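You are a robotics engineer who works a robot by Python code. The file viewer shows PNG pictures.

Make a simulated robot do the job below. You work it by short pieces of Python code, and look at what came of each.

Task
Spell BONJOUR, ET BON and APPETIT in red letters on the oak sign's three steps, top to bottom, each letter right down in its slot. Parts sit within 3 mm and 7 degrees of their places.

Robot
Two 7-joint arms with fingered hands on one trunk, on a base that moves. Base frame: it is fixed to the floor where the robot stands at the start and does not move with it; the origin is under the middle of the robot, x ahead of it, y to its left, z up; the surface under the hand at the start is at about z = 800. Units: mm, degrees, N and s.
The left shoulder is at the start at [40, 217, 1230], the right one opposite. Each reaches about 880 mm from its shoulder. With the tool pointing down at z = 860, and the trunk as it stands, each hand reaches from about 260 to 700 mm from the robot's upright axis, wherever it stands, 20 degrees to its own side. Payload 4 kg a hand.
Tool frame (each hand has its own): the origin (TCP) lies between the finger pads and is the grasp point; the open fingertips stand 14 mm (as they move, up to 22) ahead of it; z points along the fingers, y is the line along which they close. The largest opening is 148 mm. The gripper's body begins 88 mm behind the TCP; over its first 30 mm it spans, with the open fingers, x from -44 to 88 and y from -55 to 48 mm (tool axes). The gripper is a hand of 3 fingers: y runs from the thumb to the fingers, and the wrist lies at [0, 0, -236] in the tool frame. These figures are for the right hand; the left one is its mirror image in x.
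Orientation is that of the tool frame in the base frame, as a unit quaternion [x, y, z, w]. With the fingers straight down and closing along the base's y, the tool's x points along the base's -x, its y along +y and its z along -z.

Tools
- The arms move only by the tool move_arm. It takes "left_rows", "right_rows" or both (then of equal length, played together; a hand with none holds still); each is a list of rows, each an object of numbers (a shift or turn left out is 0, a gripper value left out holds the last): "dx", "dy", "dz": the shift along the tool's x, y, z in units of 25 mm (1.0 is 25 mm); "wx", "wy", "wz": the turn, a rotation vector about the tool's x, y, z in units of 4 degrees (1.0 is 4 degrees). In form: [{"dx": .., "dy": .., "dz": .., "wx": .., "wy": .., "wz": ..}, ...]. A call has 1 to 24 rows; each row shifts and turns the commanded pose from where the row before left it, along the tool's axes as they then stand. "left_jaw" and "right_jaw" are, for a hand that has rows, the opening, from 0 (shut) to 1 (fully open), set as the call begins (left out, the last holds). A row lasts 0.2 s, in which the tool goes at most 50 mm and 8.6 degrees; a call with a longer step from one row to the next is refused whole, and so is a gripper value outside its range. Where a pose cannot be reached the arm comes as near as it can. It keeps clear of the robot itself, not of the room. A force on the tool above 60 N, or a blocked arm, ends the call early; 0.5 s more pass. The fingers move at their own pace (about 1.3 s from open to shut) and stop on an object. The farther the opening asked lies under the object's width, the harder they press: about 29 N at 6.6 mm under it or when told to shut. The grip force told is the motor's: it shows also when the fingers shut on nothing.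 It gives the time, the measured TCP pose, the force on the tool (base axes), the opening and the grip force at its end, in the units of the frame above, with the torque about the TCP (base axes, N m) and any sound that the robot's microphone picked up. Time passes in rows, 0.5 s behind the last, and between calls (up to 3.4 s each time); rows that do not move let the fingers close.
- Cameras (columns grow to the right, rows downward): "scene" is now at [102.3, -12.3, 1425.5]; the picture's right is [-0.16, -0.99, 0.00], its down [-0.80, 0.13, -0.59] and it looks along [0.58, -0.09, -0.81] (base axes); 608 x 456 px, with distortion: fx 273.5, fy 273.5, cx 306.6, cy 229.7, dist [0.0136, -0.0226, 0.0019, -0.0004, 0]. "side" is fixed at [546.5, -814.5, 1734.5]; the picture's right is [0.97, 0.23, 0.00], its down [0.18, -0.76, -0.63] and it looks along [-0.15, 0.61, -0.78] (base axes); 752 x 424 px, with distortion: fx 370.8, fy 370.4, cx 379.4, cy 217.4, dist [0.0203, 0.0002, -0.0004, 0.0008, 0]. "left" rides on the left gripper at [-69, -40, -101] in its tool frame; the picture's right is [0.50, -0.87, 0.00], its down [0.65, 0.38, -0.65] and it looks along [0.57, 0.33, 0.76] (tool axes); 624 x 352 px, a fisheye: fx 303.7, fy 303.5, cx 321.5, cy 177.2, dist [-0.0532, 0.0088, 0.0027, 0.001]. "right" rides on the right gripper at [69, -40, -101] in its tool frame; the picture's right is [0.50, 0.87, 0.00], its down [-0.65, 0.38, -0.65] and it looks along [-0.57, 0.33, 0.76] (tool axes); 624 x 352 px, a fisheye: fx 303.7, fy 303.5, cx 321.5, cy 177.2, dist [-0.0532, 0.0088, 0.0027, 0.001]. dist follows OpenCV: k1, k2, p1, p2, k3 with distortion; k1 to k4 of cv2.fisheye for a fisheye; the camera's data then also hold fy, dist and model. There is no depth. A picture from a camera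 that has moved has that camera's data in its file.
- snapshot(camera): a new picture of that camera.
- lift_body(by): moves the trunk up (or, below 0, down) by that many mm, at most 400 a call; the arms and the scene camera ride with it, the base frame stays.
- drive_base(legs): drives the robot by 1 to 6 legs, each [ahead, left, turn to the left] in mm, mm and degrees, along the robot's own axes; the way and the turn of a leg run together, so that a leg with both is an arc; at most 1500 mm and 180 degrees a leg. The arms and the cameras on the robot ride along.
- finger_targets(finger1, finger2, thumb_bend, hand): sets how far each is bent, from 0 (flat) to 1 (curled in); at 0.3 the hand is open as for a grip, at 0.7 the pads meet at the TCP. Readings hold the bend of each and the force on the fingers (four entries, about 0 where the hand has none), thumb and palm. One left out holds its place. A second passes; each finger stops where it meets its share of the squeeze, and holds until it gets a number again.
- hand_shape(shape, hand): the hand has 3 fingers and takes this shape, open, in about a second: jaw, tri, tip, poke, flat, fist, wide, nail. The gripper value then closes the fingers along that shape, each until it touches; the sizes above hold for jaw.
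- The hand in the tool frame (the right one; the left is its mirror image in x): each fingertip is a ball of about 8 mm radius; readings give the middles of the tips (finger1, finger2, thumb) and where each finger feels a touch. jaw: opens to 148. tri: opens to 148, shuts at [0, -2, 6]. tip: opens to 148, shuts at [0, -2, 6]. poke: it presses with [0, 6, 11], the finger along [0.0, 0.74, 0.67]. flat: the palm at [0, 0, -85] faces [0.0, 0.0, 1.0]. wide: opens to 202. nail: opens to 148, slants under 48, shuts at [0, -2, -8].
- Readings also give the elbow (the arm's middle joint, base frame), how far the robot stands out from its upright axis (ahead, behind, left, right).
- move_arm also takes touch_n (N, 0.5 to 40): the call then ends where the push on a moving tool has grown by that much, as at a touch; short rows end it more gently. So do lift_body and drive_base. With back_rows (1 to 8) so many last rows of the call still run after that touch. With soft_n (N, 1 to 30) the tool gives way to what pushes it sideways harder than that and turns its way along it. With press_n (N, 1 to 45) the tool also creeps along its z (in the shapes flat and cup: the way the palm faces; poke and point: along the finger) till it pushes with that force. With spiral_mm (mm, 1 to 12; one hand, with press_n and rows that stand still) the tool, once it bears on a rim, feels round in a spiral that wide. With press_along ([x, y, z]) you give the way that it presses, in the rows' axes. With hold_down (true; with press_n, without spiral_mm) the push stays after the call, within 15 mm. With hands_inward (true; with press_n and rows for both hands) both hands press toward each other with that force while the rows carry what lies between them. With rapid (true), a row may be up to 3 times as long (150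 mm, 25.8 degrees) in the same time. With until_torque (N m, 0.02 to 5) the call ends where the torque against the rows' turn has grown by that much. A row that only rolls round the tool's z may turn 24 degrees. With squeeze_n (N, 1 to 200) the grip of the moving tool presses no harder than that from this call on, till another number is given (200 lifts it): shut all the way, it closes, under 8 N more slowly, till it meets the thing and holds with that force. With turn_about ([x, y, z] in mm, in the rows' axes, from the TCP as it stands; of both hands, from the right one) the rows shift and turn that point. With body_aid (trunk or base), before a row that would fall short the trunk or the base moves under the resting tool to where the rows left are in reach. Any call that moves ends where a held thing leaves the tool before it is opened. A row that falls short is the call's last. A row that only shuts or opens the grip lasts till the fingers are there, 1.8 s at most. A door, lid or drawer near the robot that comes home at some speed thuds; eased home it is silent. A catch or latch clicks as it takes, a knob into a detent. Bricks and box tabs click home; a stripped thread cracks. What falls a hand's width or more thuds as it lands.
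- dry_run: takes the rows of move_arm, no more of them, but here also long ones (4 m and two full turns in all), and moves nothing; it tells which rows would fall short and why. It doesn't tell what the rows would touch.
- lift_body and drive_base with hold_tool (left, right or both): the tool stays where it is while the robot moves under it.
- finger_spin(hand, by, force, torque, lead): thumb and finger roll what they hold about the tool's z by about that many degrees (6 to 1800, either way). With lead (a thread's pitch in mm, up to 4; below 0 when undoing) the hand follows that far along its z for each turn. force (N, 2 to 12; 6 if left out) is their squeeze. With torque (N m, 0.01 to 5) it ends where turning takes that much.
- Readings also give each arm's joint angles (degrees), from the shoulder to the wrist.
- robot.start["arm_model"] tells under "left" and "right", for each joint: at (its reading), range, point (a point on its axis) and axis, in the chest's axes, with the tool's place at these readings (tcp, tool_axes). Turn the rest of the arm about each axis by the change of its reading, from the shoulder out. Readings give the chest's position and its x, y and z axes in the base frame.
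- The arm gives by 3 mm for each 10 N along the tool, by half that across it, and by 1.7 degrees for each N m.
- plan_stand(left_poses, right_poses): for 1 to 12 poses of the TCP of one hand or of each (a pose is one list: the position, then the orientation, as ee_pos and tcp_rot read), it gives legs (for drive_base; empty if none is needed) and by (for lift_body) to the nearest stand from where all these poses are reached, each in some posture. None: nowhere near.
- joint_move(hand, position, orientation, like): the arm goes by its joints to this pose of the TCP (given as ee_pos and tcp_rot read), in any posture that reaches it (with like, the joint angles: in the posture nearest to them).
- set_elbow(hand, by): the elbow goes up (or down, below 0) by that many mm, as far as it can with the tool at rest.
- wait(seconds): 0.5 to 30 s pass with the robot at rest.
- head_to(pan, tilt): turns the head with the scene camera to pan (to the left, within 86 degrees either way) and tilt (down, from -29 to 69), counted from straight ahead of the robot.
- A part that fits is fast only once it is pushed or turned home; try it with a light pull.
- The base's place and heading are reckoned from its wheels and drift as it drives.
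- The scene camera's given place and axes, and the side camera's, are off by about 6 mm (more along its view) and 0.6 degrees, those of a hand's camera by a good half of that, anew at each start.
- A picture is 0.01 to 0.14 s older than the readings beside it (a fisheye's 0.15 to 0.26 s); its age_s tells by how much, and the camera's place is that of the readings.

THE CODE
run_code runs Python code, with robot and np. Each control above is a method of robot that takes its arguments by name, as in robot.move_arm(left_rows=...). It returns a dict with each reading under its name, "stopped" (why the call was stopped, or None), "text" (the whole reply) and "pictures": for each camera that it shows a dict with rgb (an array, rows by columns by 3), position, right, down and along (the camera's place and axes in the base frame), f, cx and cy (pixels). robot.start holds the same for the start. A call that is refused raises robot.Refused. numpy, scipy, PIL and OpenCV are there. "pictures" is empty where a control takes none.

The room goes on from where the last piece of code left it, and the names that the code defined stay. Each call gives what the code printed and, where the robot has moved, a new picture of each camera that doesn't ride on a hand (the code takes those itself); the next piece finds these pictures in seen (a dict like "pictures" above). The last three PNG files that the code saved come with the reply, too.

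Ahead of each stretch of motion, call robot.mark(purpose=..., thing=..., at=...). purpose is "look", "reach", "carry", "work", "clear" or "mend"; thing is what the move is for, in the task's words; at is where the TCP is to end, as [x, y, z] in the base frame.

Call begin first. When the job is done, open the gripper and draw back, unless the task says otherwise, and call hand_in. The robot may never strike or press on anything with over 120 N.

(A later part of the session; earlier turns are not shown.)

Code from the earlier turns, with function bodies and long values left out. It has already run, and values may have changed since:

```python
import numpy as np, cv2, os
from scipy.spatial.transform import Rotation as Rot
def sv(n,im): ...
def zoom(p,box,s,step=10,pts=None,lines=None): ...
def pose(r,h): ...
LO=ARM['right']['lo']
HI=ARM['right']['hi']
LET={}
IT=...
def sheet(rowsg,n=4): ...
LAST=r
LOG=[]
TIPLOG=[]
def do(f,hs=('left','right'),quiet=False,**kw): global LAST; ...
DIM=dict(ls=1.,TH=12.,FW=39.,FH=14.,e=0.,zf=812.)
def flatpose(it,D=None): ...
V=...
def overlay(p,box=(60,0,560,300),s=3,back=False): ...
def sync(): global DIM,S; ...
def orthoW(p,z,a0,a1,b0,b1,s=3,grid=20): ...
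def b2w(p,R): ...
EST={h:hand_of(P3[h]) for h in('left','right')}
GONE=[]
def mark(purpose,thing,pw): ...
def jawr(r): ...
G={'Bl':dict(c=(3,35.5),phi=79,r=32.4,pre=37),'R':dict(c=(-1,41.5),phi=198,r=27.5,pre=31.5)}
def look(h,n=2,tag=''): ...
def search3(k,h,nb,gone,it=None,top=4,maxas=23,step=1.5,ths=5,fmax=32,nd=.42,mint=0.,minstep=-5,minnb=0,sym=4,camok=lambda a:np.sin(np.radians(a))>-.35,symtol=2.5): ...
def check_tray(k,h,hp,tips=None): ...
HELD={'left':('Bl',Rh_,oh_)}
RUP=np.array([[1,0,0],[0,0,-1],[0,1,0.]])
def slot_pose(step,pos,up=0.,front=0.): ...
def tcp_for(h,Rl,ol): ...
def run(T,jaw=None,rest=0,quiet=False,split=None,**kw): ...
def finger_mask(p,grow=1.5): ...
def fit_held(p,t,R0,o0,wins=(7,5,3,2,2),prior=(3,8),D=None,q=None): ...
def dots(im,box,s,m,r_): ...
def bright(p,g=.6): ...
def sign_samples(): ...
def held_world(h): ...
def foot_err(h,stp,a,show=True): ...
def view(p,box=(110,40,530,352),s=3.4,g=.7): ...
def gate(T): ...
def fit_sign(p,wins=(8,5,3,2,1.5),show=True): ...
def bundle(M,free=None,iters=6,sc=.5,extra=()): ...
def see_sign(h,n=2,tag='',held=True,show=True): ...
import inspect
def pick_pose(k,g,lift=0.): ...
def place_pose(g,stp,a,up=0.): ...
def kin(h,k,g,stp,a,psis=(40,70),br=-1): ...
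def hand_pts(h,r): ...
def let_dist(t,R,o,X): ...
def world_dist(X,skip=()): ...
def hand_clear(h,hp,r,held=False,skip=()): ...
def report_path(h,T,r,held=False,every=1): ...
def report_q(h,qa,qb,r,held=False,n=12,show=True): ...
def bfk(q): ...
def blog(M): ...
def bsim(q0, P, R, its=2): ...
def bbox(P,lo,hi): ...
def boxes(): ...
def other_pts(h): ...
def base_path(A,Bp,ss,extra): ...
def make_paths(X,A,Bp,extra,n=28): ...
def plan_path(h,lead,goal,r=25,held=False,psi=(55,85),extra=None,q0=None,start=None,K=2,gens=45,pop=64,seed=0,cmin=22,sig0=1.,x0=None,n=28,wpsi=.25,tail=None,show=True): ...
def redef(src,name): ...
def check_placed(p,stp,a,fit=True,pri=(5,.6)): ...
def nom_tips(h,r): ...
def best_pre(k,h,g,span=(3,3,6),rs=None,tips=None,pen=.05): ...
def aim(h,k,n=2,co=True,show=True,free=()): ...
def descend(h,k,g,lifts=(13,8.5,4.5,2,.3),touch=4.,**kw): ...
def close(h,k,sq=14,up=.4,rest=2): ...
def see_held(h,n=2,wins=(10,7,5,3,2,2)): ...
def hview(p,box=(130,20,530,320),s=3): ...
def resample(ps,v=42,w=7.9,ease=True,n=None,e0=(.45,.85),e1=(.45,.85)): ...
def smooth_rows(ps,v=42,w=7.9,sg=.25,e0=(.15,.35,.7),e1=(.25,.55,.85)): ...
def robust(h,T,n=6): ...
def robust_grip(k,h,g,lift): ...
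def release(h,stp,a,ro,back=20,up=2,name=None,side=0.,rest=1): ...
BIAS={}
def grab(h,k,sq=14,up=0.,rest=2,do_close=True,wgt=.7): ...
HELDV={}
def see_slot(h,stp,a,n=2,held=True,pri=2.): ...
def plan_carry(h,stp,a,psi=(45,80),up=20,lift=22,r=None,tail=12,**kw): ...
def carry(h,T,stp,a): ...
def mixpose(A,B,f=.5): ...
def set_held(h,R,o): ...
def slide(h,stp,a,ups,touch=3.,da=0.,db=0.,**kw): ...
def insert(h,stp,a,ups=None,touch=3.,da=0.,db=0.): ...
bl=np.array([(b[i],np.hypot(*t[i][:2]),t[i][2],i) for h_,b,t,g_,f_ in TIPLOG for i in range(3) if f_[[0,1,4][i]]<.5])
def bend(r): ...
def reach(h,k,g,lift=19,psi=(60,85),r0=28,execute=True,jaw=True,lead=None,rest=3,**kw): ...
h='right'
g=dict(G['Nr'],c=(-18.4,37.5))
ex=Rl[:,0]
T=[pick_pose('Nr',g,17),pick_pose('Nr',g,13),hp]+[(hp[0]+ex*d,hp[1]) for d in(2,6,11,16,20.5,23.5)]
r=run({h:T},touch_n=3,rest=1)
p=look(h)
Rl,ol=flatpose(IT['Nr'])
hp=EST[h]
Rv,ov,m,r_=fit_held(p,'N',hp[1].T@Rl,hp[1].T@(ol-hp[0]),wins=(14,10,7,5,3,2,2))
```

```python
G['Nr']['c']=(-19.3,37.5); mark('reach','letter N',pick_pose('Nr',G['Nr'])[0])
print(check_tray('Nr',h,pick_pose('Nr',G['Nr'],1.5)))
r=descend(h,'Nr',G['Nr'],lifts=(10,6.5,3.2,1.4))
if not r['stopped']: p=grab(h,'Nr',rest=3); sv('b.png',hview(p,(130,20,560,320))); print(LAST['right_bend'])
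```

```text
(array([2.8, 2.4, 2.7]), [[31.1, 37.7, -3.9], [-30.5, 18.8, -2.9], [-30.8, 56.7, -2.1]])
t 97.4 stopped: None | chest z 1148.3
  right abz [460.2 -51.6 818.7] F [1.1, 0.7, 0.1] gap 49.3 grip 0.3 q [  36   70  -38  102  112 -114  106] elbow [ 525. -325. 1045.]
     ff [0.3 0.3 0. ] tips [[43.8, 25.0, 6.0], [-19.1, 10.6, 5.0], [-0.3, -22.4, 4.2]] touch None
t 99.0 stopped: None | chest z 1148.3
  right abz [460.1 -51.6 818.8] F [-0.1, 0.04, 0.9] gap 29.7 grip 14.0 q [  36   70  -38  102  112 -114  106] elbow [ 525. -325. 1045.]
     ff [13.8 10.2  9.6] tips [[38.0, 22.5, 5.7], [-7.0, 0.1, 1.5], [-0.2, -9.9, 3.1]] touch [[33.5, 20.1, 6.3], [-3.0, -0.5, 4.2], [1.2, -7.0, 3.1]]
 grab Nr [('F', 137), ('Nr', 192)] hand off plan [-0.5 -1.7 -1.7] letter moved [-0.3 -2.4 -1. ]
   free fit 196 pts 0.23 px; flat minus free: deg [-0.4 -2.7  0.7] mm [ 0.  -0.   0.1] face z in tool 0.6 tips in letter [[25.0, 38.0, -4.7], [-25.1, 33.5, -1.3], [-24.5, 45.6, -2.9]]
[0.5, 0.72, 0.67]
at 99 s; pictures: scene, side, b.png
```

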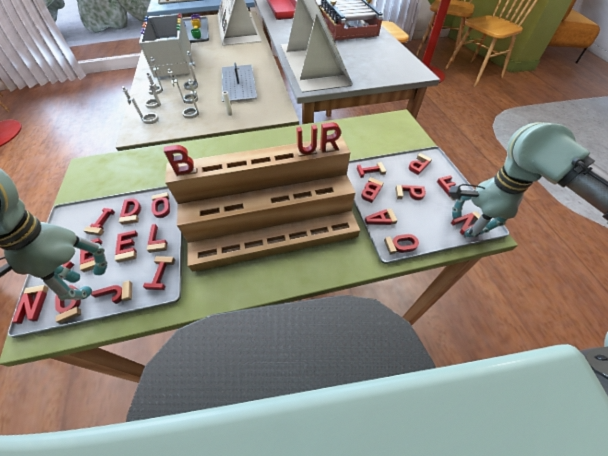

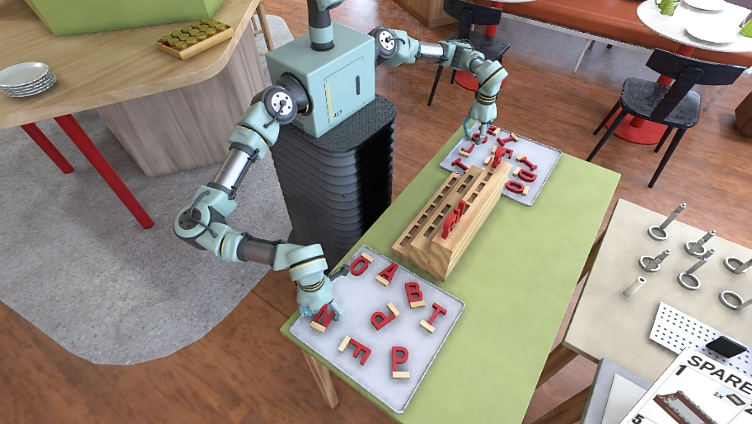

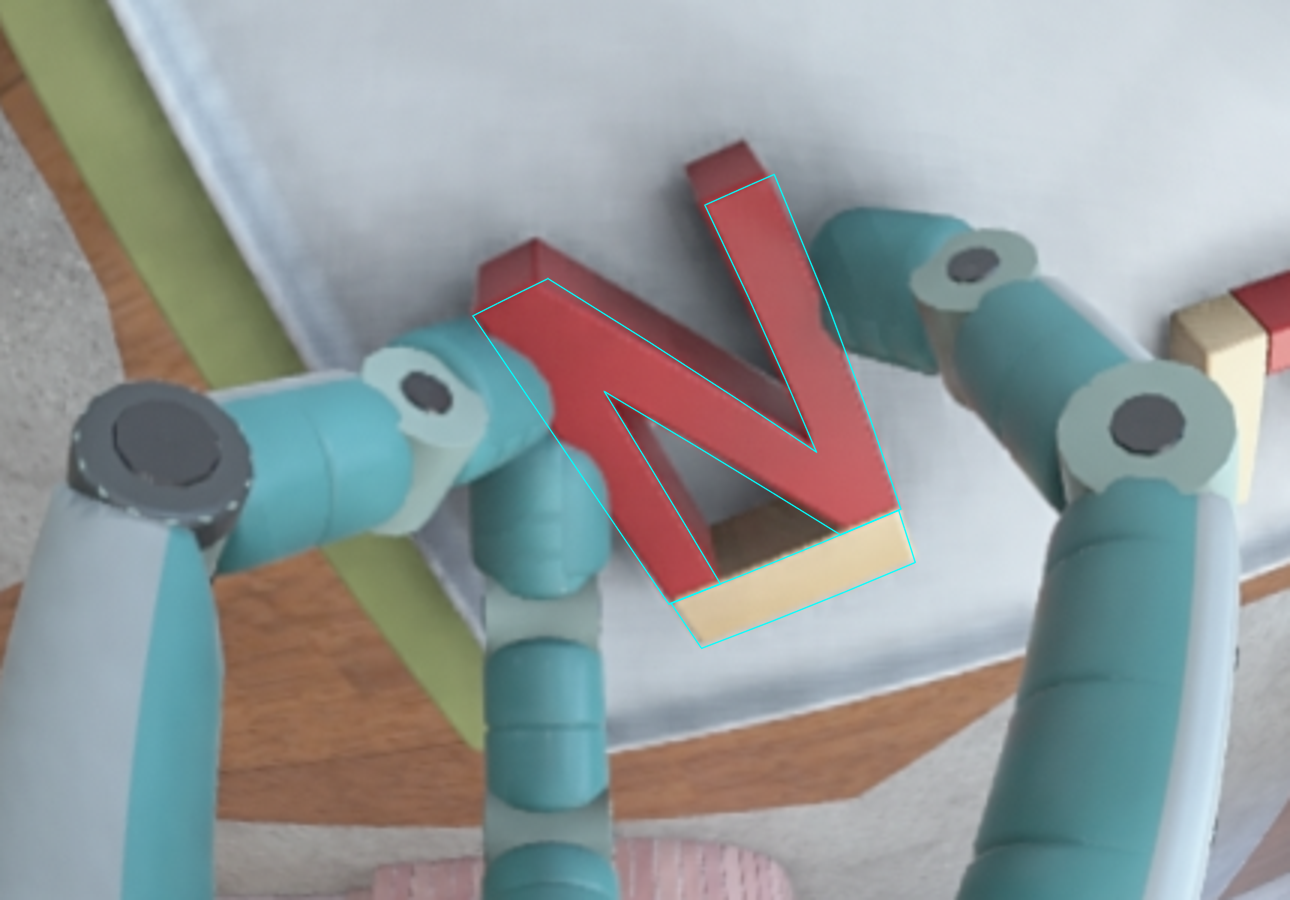

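```python
BIAS[h]=(np.eye(3),np.zeros(3)); set_held(h,*HELDV[h])
redef(inspect.getsource(grab).replace("wgt=.7","wgt=0."),'grab')
redef(inspect.getsource(see_slot).replace("prior=(.15,1.)","prior=(.3,3.)"),'see_slot')
def plan_carry(h,stp,a,psi=(45,80),up=19,lift=22,r=None,tail=9,front=3,**kw):
    s0=EST[h]; goal=tcp_for(h,*slot_pose(stp,a,up)); pre=tcp_for(h,*slot_pose(stp,a,up+tail,front)); r=np.linalg.norm(np.array(LAST[h+'_fingertips'])[:,:2],axis=1) if r is None else r
    kw.setdefault('gens',70); pl=plan_path(h,[(s0[0]+[0,0,lift],s0[1])],pre,r=r,held=True,psi=psi,K=3,tail=[goal],**kw); T=smooth_rows(pl['ps'],sg=.15,e1=(.12,.3,.6,.9)); Q=report_path(h,T,r,held=True,every=3)
    hc=[hand_clear(h,hp,r,True) for hp in T]; print('min clearance',min(hc[1:]),'rows',len(T),'min margin',np.minimum(Q-LO,HI-Q).min(0).round(),'max step',np.abs(np.diff(Q,axis=0)).max().round()); return T
T=plan_carry(h,2,-1,psi=(68,90)); robust(h,T,3)
```

```text
cost 45.7 {'rows': 32.5, 'len': 9.8, 'joints': 3.0, 'bend': 0.4} psi 90 extra -1 q [  79    0 -102  112   48 -148  -55] x [  9 -27  89   4 -42  10 -18   8 -42  -5   0  -1   3   4  14  -2   2  -2]
0 [461 -52 823] z [-0.    0.01 -1.  ] [  36   70  -37  104  112 -114  107] psi 79 arm (182, 58) hand (5.2, 'table') err 0
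3 [456 -45 845] z [ 0.1   0.05 -0.99] [  39   70  -38  109  111 -120  102] psi 77 arm (181, 79) hand (25.2, 'table') err 0
6 [448 -31 859] z [ 0.25  0.13 -0.96] [  42   67  -40  116  105 -128   92] psi 75 arm (176, 90) hand (33.3, 'table') err 0
9 [435 -13 878] z [ 0.37  0.24 -0.9 ] [  44   64  -42  122  101 -136   80] psi 73 arm (170, 103) hand (44.7, 'table') err 0
12 [416   9 902] z [ 0.45  0.36 -0.82] [  46   60  -44  127   96 -143   66] psi 71 arm (163, 118) hand (61.3, 'table') err 0
15 [388  33 930] z [ 0.48  0.51 -0.72] [  48   56  -46  132   90 -148   49] psi 68 arm (154, 136) hand (78.2, 'P2') err 1
18 [349  56 963] z [ 0.46  0.65 -0.61] [  50   51  -48  136   83 -151   30] psi 66 arm (143, 113) hand (108.3, 'sign') err 1
21 [ 299   76 1002] z [ 0.39  0.78 -0.5 ] [  55   46  -52  139   78 -151    9] psi 65 arm (126, 86) hand (67.0, '@R') err 1
24 [ 236   91 1046] z [ 0.29  0.87 -0.39] [  63   40  -58  141   75 -151  -10] psi 66 arm (115, 78) hand (33.9, '@R') err 1
27 [ 159  105 1087] z [ 0.16  0.94 -0.29] [  71   32  -65  140   73 -151  -29] psi 68 arm (112, 92) hand (29.3, '@R') err 1
30 [  61  118 1097] z [ 0.07  0.98 -0.18] [  78   20  -78  134   63 -148  -45] psi 76 arm (95, 83) hand (18.7, '@U') err 1
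33 [ -43  129 1046] z [ 0.05  1.   -0.05] [  80    5  -98  118   50 -147  -53] psi 88 arm (46, 40) hand (30.6, 'sign') err 1
36 [ -71  135 1017] z [ 0.06  1.   -0.01] [  79    0 -104  111   47 -146  -54] psi 92 arm (41, 30) hand (5.4, 'sign') err 1
min clearance (5.4, 'sign') rows 37 min margin [90. 23. 43.  3. 50. 13. 64.] max step 7.0
    [  79    0 -102  109   44 -142  -58] psi 90 max step 7.0 max q7 109.0
    [  77    0 -103  111   45 -144  -58] psi 90 max step 7.0 max q7 108.0
    [  78    0 -101  110   45 -143  -57] psi 89 max step 7.0 max q7 108.0
at 99 s; pictures: none, as the robot has not moved
```

```python
redef(inspect.getsource(plan_path).replace("da/7.9","da/wr").replace("show=True):","show=True,wr=7.9):"),'plan_path')
redef(inspect.getsource(plan_carry).replace("e1=(.12,.3,.6,.9))","e1=(.12,.3,.6,.9),w=kw.get('wr',7.9))"),'plan_carry')
def carry(h,T,stp,a):
    gate({h:T}); P_=[EST[h]]+T; big=max(np.degrees(Rot.from_matrix(x[1].T@y[1]).magnitude()) for x,y in zip(P_,P_[1:]))>8.5
    mark('carry','letter '+IT[HELD[h][0]][0],tcp_for(h,*slot_pose(stp,a,0))[0]); kw=dict(rapid=True) if big else {}
    r=run({h:T},rest=3,split=None if len(T)<=21 else [min(len(T),24)] if len(T)<=24 else [len(T)-4] if len(T)<=28 else None,**kw)
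    p=see_slot(h,stp,a); sv('b.png',view(p,s=3)); return p
T=plan_carry(h,2,-1,psi=(68,84),wr=14.,extra=-1,cmin=28); robust(h,T,3)
```

```text
cost 31.5 {'rows': 19.3, 'len': 8.9, 'joints': 3.1, 'bend': 0.2} psi 84 extra -1 q [  74    1  -98  112   41 -145  -63] x [ 15 -30  89  -2 -16   3 -20   8 -27   0  -2  -7   2  -6  14  -1  -2   1]
0 [461 -52 823] z [-0.    0.02 -1.  ] [  36   70  -37  104  112 -114  107] psi 79 arm (182, 57) hand (5.2, 'table') err 0
3 [436 -37 859] z [ 0.13  0.13 -0.98] [  39   69  -37  115  108 -120   98] psi 76 arm (181, 92) hand (39.6, 'table') err 0
6 [384  -4 895] z [ 0.27  0.34 -0.9 ] [  45   62  -41  128  101 -133   80] psi 70 arm (167, 120) hand (58.7, 'Or') err 0
9 [314  37 930] z [ 0.27  0.56 -0.79] [  50   51  -44  135   95 -143   53] psi 64 arm (144, 111) hand (70.2, 'sign') err 1
12 [230  67 975] z [ 0.17  0.73 -0.66] [  54   40  -47  139   89 -148   20] psi 59 arm (117, 74) hand (27.9, 'sign') err 1
15 [ 133   82 1023] z [ 0.03  0.86 -0.51] [  60   28  -54  141   82 -151  -14] psi 57 arm (90, 80) hand (34.9, '@R') err 1
18 [  21  102 1047] z [-0.04  0.96 -0.29] [  69   17  -74  134   58 -142  -49] psi 68 arm (69, 72) hand (29.3, '@U') err 1
21 [ -63  129 1029] z [ 0.05  1.   -0.04] [  75    2  -97  115   43 -144  -61] psi 84 arm (38, 36) hand (15.0, 'sign') err 1
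23 [ -71  135 1017] z [ 0.06  1.   -0.01] [  75    0 -100  111   41 -144  -61] psi 87 arm (41, 30) hand (5.4, 'sign') err 1
min clearance (5.4, 'sign') rows 24 min margin [95. 23. 47.  3. 50. 13. 64.] max step 13.0
    [  74    1  -97  109   37 -139  -67] psi 84 max step 14.0 max q7 109.0
    [  73    1  -99  111   38 -141  -65] psi 84 max step 13.0 max q7 108.0
    [  74    1  -98  110   40 -141  -64] psi 84 max step 13.0 max q7 108.0
at 99 s; pictures: none, as the robot has not moved
```

```python
p=carry(h,T,2,-1)
```

```text
t 105.8 stopped: None | chest z 1147.4
  right abz [ -69.1  142.1 1017.6] F [0.27, 0.23, -0.53] gap 28.6 grip 14.0 q [  76    1 -100  111   41 -142  -62] elbow [ 189.  -49. 1052.]
     ff [15.5 13.8  7.2] tips [[37.8, 21.7, 6.2], [-7.0, 0.1, 1.5], [0.2, -10.7, 4.1]] touch [[34.3, 19.8, 5.0], [-2.1, 1.5, 4.6], [0.7, -6.9, 2.5]]
!! right None off by [1.57 7.61 0.91]
 held 213/217 pts 0.32 px, moved [-1.7 -1.3  1.3] deg [0.7 0.4 0.2] mm
 sign 92 pts 0.1 px pic [ 0.7  0.7 -1.5  0.1  0.1 -0. ] sd [0.4 0.5 0.4] off plan [-0.1 -1.5 -0.8]
    foot bottom vs slot mouth (a,b,z) [2.6 4.7 5.6] tilt about a,b,z [-2.6 -1.2 -1.5]
at 106 s; pictures: scene, side, b.png
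```

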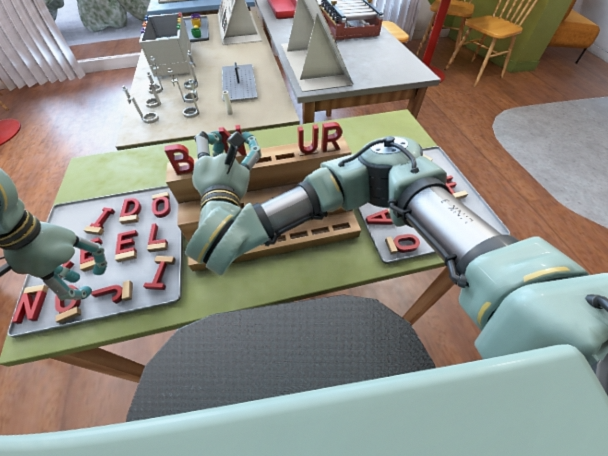

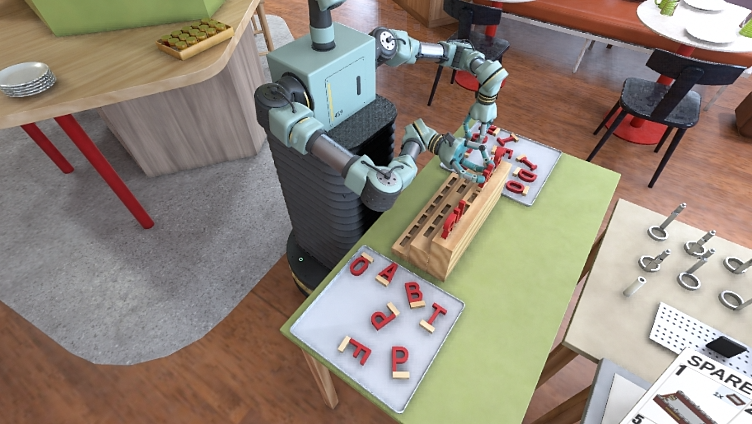

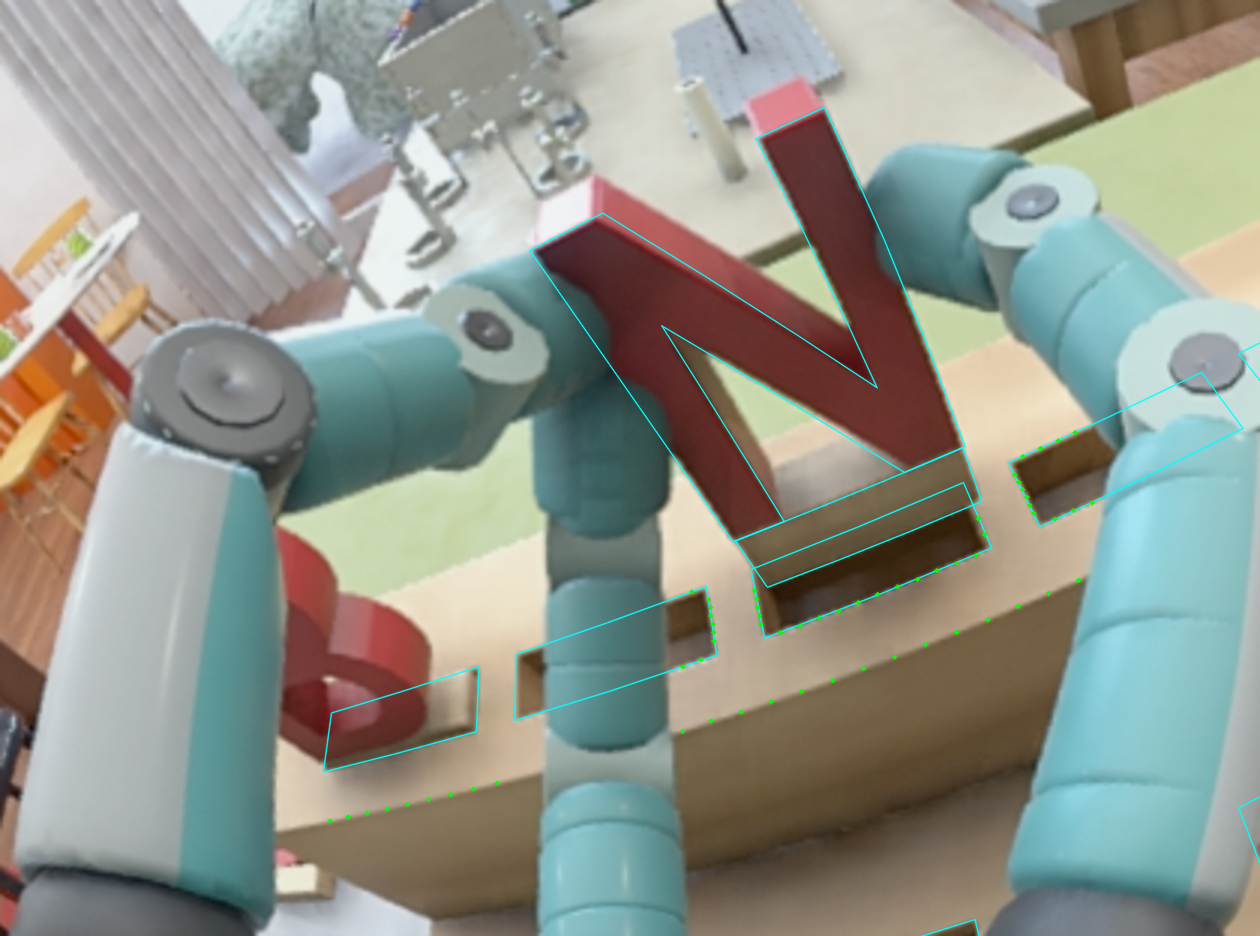

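```python
def cmd_pose(h):
    key=h+' fingertips at the last pose, as now bent (base frame)'; f=lambda **k:np.array(robot.dry_run(**{h+'_rows':[k]})[key]).mean(0)
    p0=f(dx=0.); R=np.c_[(f(dx=40.)-f(dx=-40.)),(f(dy=40.)-f(dy=-40.)),(f(dz=40.)-f(dz=-40.))]/2000; U_,_,Vt=np.linalg.svd(R); R=U_@Vt
    return b2w(p0-R@np.array(LAST[h+'_fingertips']).mean(0),R)
try:
    for hh in('right','left'):
        c=cmd_pose(hh); m=b2w(*pose(LAST,hh)); print(hh,'vision-cmd',(EST[hh][0]-c[0]).round(1),np.degrees(Rot.from_matrix(EST[hh][1]@c[1].T).as_rotvec()).round(2),'reading-cmd',(m[0]-c[0]).round(1),np.degrees(Rot.from_matrix(m[1]@c[1].T).as_rotvec()).round(2))
except Exception as e: print('ERR',e)
def align(h,stp,a,up=17.,da=0.,db=0.):
    e,ang=foot_err(h,stp,a,False); u0=e[2]+DIM['FH']; g=lambda u:tcp_for(h,RUP,slot_pose(stp,a,u)[1]+[da,db,0]); um=max(u0,up+1.5)
    T=([mixpose(EST[h][::-1],g(um)[::-1],.55)[::-1]] if np.linalg.norm(e[:2])>3.5 else [])+[g(um),g(up)]
    run({h:T},rest=2); p=see_slot(h,stp,a,n=3); sv('b.png',view(p,s=3)); return p
p=align(h,2,-1)
```

```text
right vision-cmd [0.3 0.1 0.5] [ 0.04 -0.07  0.06] reading-cmd [0.5 1.6 1.2] [-0.01  0.01  0.14]
left vision-cmd [ 1.4 -0.6 -1.7] [-0.08 -0.03 -0.05] reading-cmd [-1.7 -0.8 -0.5] [-0.2  -0.03 -0.07]
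t 106.9 stopped: None | chest z 1147.4
  right abz [ -72.4  133.2 1015.7] F [0.38, 0.51, -0.11] gap 28.6 grip 13.9 q [  75    2 -102  112   37 -143  -60] elbow [ 192.  -49. 1047.]
     ff [15.2 14.4  6.6] tips [[37.5, 22.6, 5.9], [-7.0, 0.1, 1.5], [0.2, -10.7, 4.1]] touch [[34.1, 20.6, 5.1], [-1.0, 0.8, 5.2], [1.1, -6.7, 2.9]]
 held 192/214 pts 0.33 px, moved [ 1.6  2.  -0.9] deg [-0.6 -0.4 -0.7] mm
 sign 87 pts 0.08 px pic [ 2.4 -0.1 -1.1  0.   0.1  0.1] sd [0.4 0.4 0.3] off plan [ 0.8 -1.  -0.4]
    foot bottom vs slot mouth (a,b,z) [-0.1 -0.   2.8] tilt about a,b,z [1.5 0.8 1.8]
at 107 s; pictures: scene, side, b.png
```

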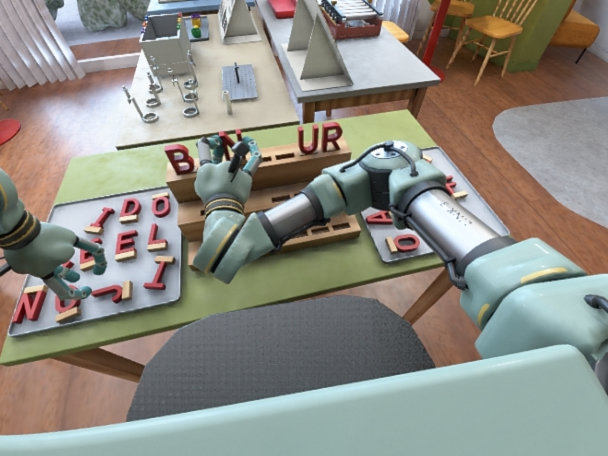

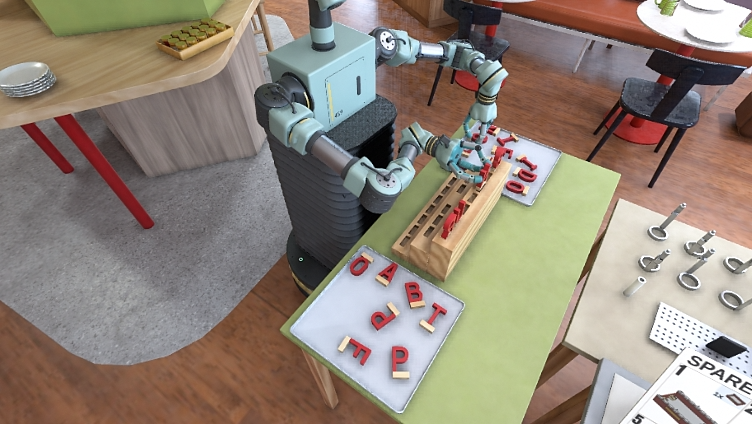

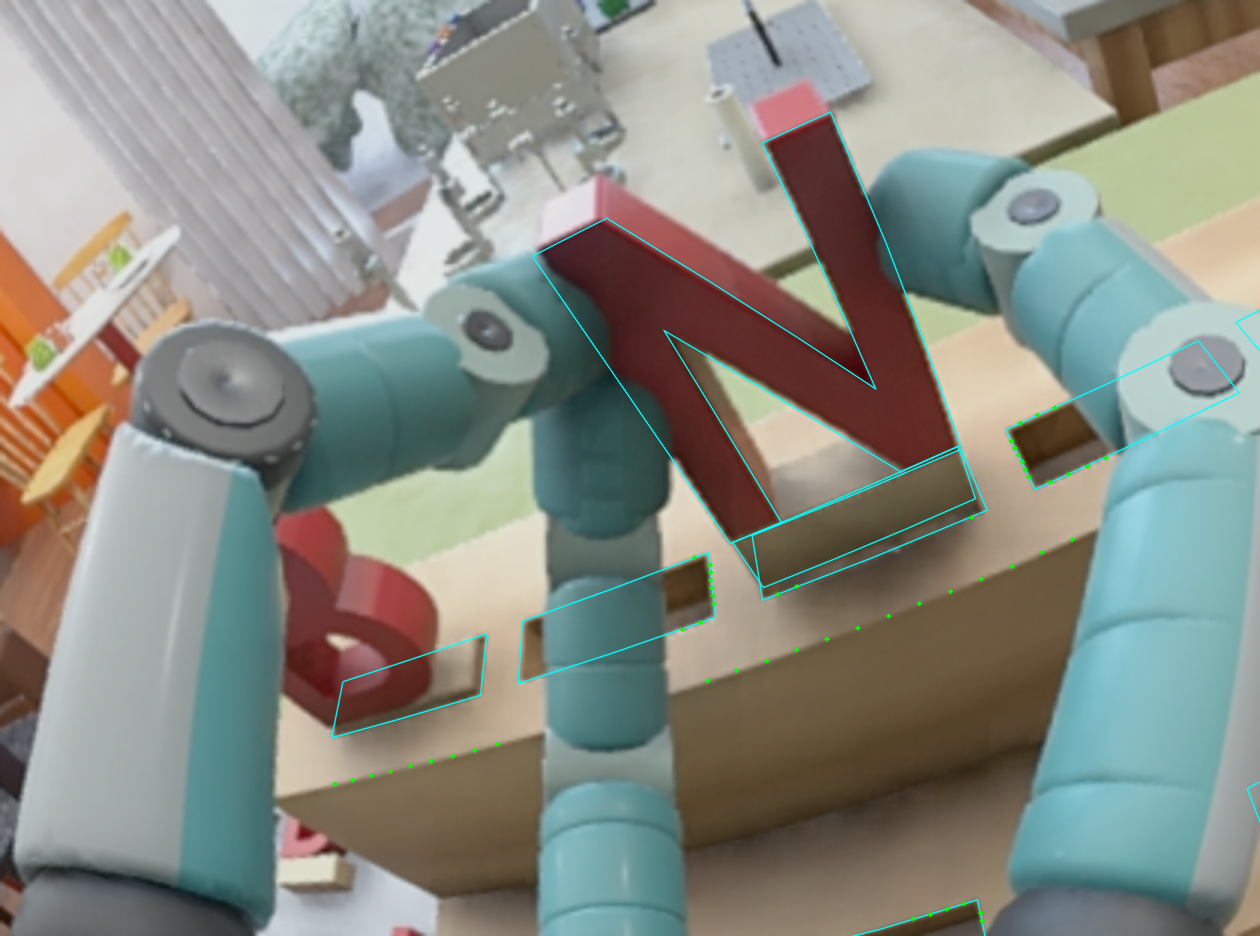

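```python
pics=[x for x in LOG if x['cam']=='right'][-3:]; Rg,og=pics[0]['held'][1:3]
for x in pics:
    x['occ']=finger_mask(x)
    for wins in((8,5,3,2,2),(3,2,1.5,1.5)):
        R2,o2,m,r_=fit_held(x,'N',Rg,og,wins=wins,prior=(.3,3))
        print(x['tag'],wins,len(r_),np.median(np.abs(r_)).round(2),np.degrees(Rot.from_matrix(Rg.T@R2).as_rotvec()).round(1),(Rg.T@(o2-og)).round(1))
    x['fit']=(R2,o2,m,r_)
box=(260,50,460,250); ims=[]
for x in pics:
    im=zoom(bright(x,.7),box,2.7,0); dots(im,box,2.7,x['fit'][2],x['fit'][3]); ims.append(im)
sv('a.png',np.hstack(ims))
```

```text
grab Nr (8, 5, 3, 2, 2) 196 0.23 [0. 0. 0.] [0. 0. 0.]
grab Nr (3, 2, 1.5, 1.5) 181 0.19 [-0. -0. -0.] [-0.  0.  0.]
slot (8, 5, 3, 2, 2) 213 0.32 [-1.7 -1.3  1.3] [0.7 0.4 0.2]
slot (3, 2, 1.5, 1.5) 204 0.3 [-1.8 -1.3  1.3] [0.7 0.3 0.2]
slot (8, 5, 3, 2, 2) 193 0.34 [-0.1  0.6  0.4] [ 0.2  0.  -0.4]
slot (3, 2, 1.5, 1.5) 192 0.34 [-0.2  0.5  0.4] [ 0.2  0.  -0.3]
at 107 s; pictures: a.png
```

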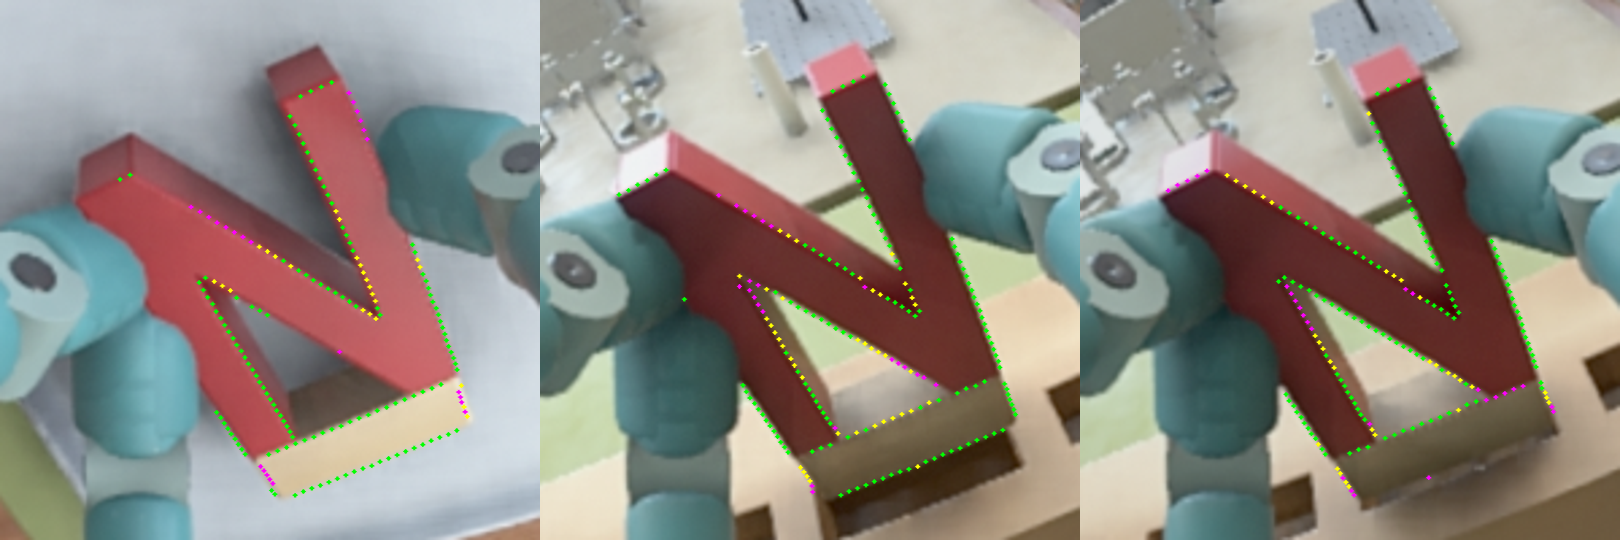

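```python
set_held(h,*mixpose(pics[1]['fit'][:2],pics[2]['fit'][:2])); foot_err(h,2,-1)
UPS=[18,16.5,15,13.7,12.5,11.2,9,6,3.5,2,1,0,-1,-2,-3]
r=insert(h,2,-1,touch=2.5)
p=see_slot(h,2,-1,held=False); sv('b.png',view(p,s=3))
```

```text
foot bottom vs slot mouth (a,b,z) [ 0.4 -0.6  2.9] tilt about a,b,z [0.7 0.4 0.7]
t 109.6 stopped: stopped in row 11 (right hand): the force on the tool changed by as much as was asked; the commanded pose now lies on the row's line, as far along as the tool got | chest z 1149.7
  right abz [-72.3 135.4 999.2] F [-0.4, 0.1, 0.9] gap 29.3 grip 14.0 q [  74    1 -103  110   37 -142  -59] elbow [ 188.  -49. 1040.]
     ff [14.9 13.7  6.3] tips [[37.8, 22.3, 5.4], [-7.0, 0.1, 1.5], [0.2, -10.7, 4.1]] touch [[33.3, 20.1, 4.6], [-2.1, 1.7, 4.3], [0.9, -8.0, 3.2]]
!! right stopped in row 11 (right hand): the force on the tool changed by as much as was asked; the commanded pose now lies on the row's line, as far along as the tool got off by [-1.7   1.79  4.4 ]
   went down 16.5 -> foot bottom at -13.6
 sign 91 pts 0.08 px pic [ 1.7  1.  -1.9  0.3 -0.  -0.1] sd [0.3 0.3 0.2] off plan [ 1.1 -1.8  0.1]
    foot bottom vs slot mouth (a,b,z) [ -0.5   0.3 -12. ] tilt about a,b,z [ 0.2 -0.1  0.2]
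at 110 s; pictures: scene, side, b.png
```

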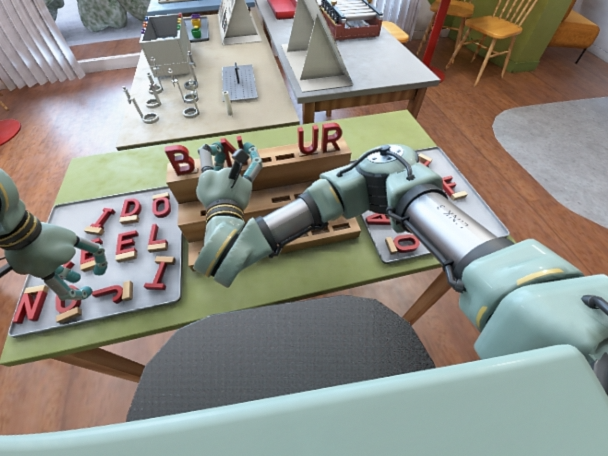

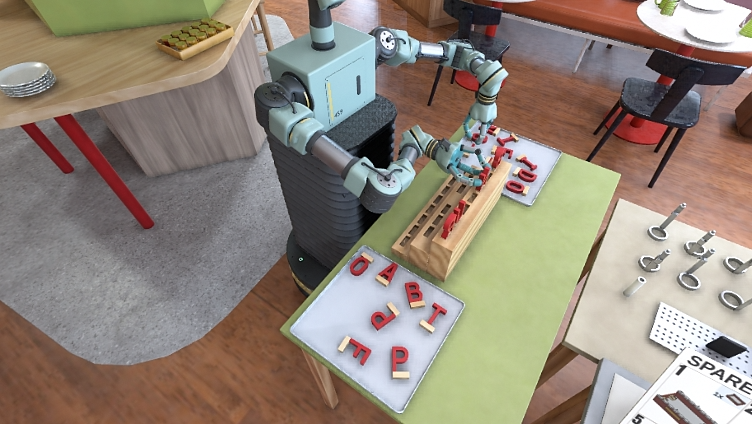

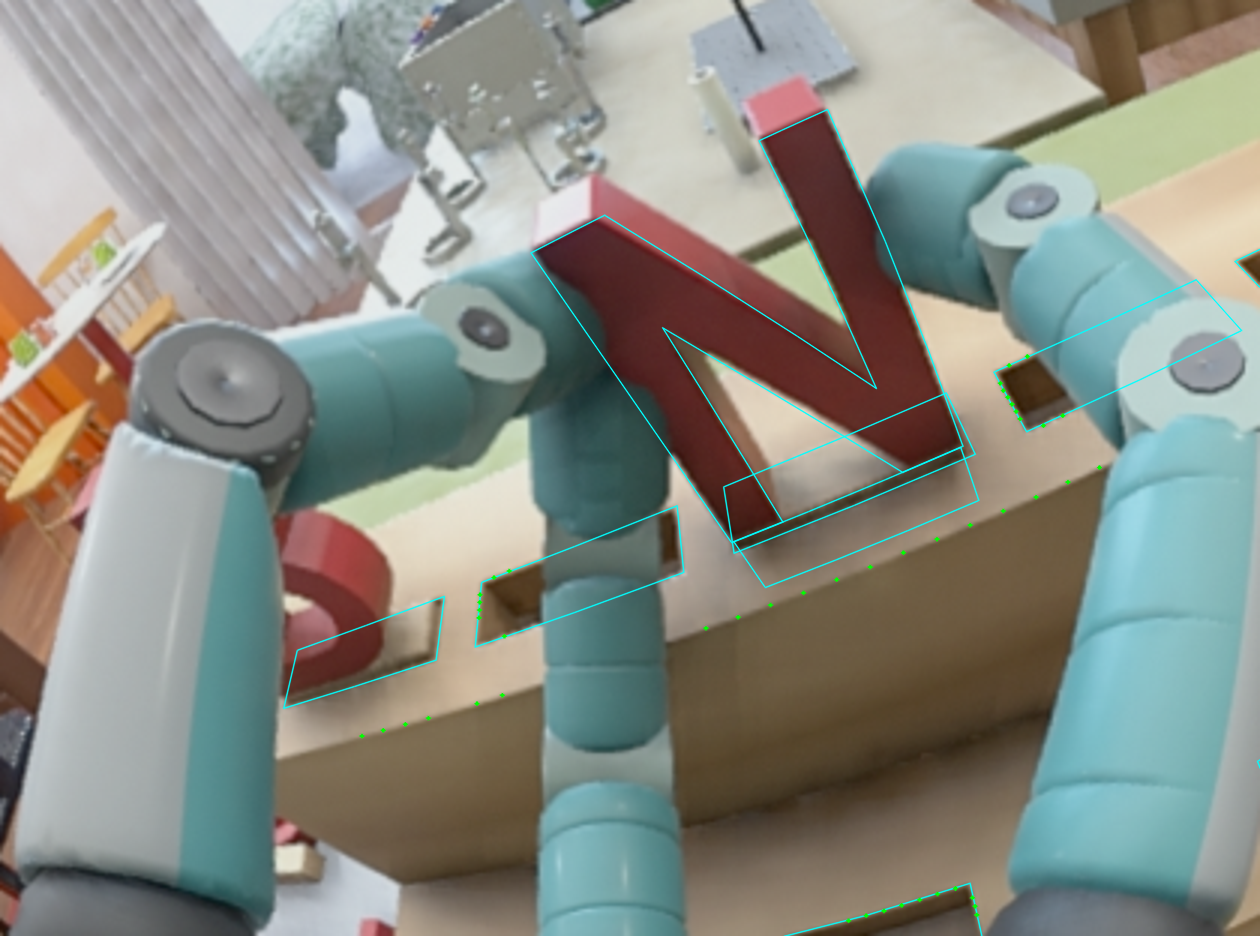

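```python
gone=GONE+['J','Of','On']
a1=search3('Tr','right',('E',None),gone,top=4); a2=search3('E2','left',(None,None),gone,top=2,maxas=26)+search3('E2','left',(None,'T'),gone,top=2,maxas=26)
a3=search3('Br','right',(None,None),gone+['Tr'],top=4); a4=search3('Or','right',('B','N'),gone+['Tr','Br'],top=2)+search3('E1','left',(None,None),gone,top=2,maxas=26)
sv('a.png',sheet([a1,a2,a3,a4]))
for g in a1+a2+a3+a4: print(g['k'],g['c'],g['phi'],g['r'].round(1),round(g['cost'],1),round(g['clr'],1),round(g['stp'],1),round(g['sc'],1))
```

```text
Tr [ 1.5 52.5] 210.0 [18.8 18.8 15.6] 5.2 2.8 23.9 2.4
Tr [-9. 57.] 130.0 [14.5 14.8 36.9] 14.6 3.3 15.6 4.6
Tr [-9. 57.] 250.0 [14.8 36.9 14.5] 14.6 3.3 20.1 6.1
Tr [ 7.5 36. ] 175.0 [20.1 11.8 34.2] 15.1 2.4 -0.9 3.7
E2 [-3. 39.] 85.0 [29.2 27.5 29.7] 0.2 2.9 1.8 30.0
E2 [-1.5 39. ] 325.0 [28.2 29.2 29.1] 0.4 3.5 6.1 30.0
E2 [-3. 39.] 85.0 [29.2 27.5 29.7] 0.2 2.9 1.8 6.6
E2 [-1.5 39. ] 325.0 [28.2 29.2 29.1] 0.4 3.5 6.1 7.8
Br [-16.5  40.5] 240.0 [22.8 42.8 22.8] 2.4 3.3 0.8 30.0
Br [ 1.5 54. ] 80.0 [14.2 31.3 30.4] 3.2 4.0 12.7 30.0
Br [ 1.5 54. ] 200.0 [31.3 30.4 14.2] 3.2 4.0 12.7 30.0
Br [ 0.  37.5] 210.0 [32.2 32.2 30.6] 5.8 4.0 2.5 30.0
Or [ 0. 57.] 150.0 [15.3 14.1 15.3] 16.5 1.8 14.2 4.3
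Or [-3. 57.] 40.0 [15.1 15.  14.5] 19.8 1.3 14.4 6.0
E1 [-3. 42.] 80.0 [26.5 26.5 31.5] 7.6 1.7 0.4 30.0
E1 [-10.5  43.5] 325.0 [38.4 24.7 19.2] 7.7 1.9 4.8 30.0
at 110 s; pictures: a.png
```

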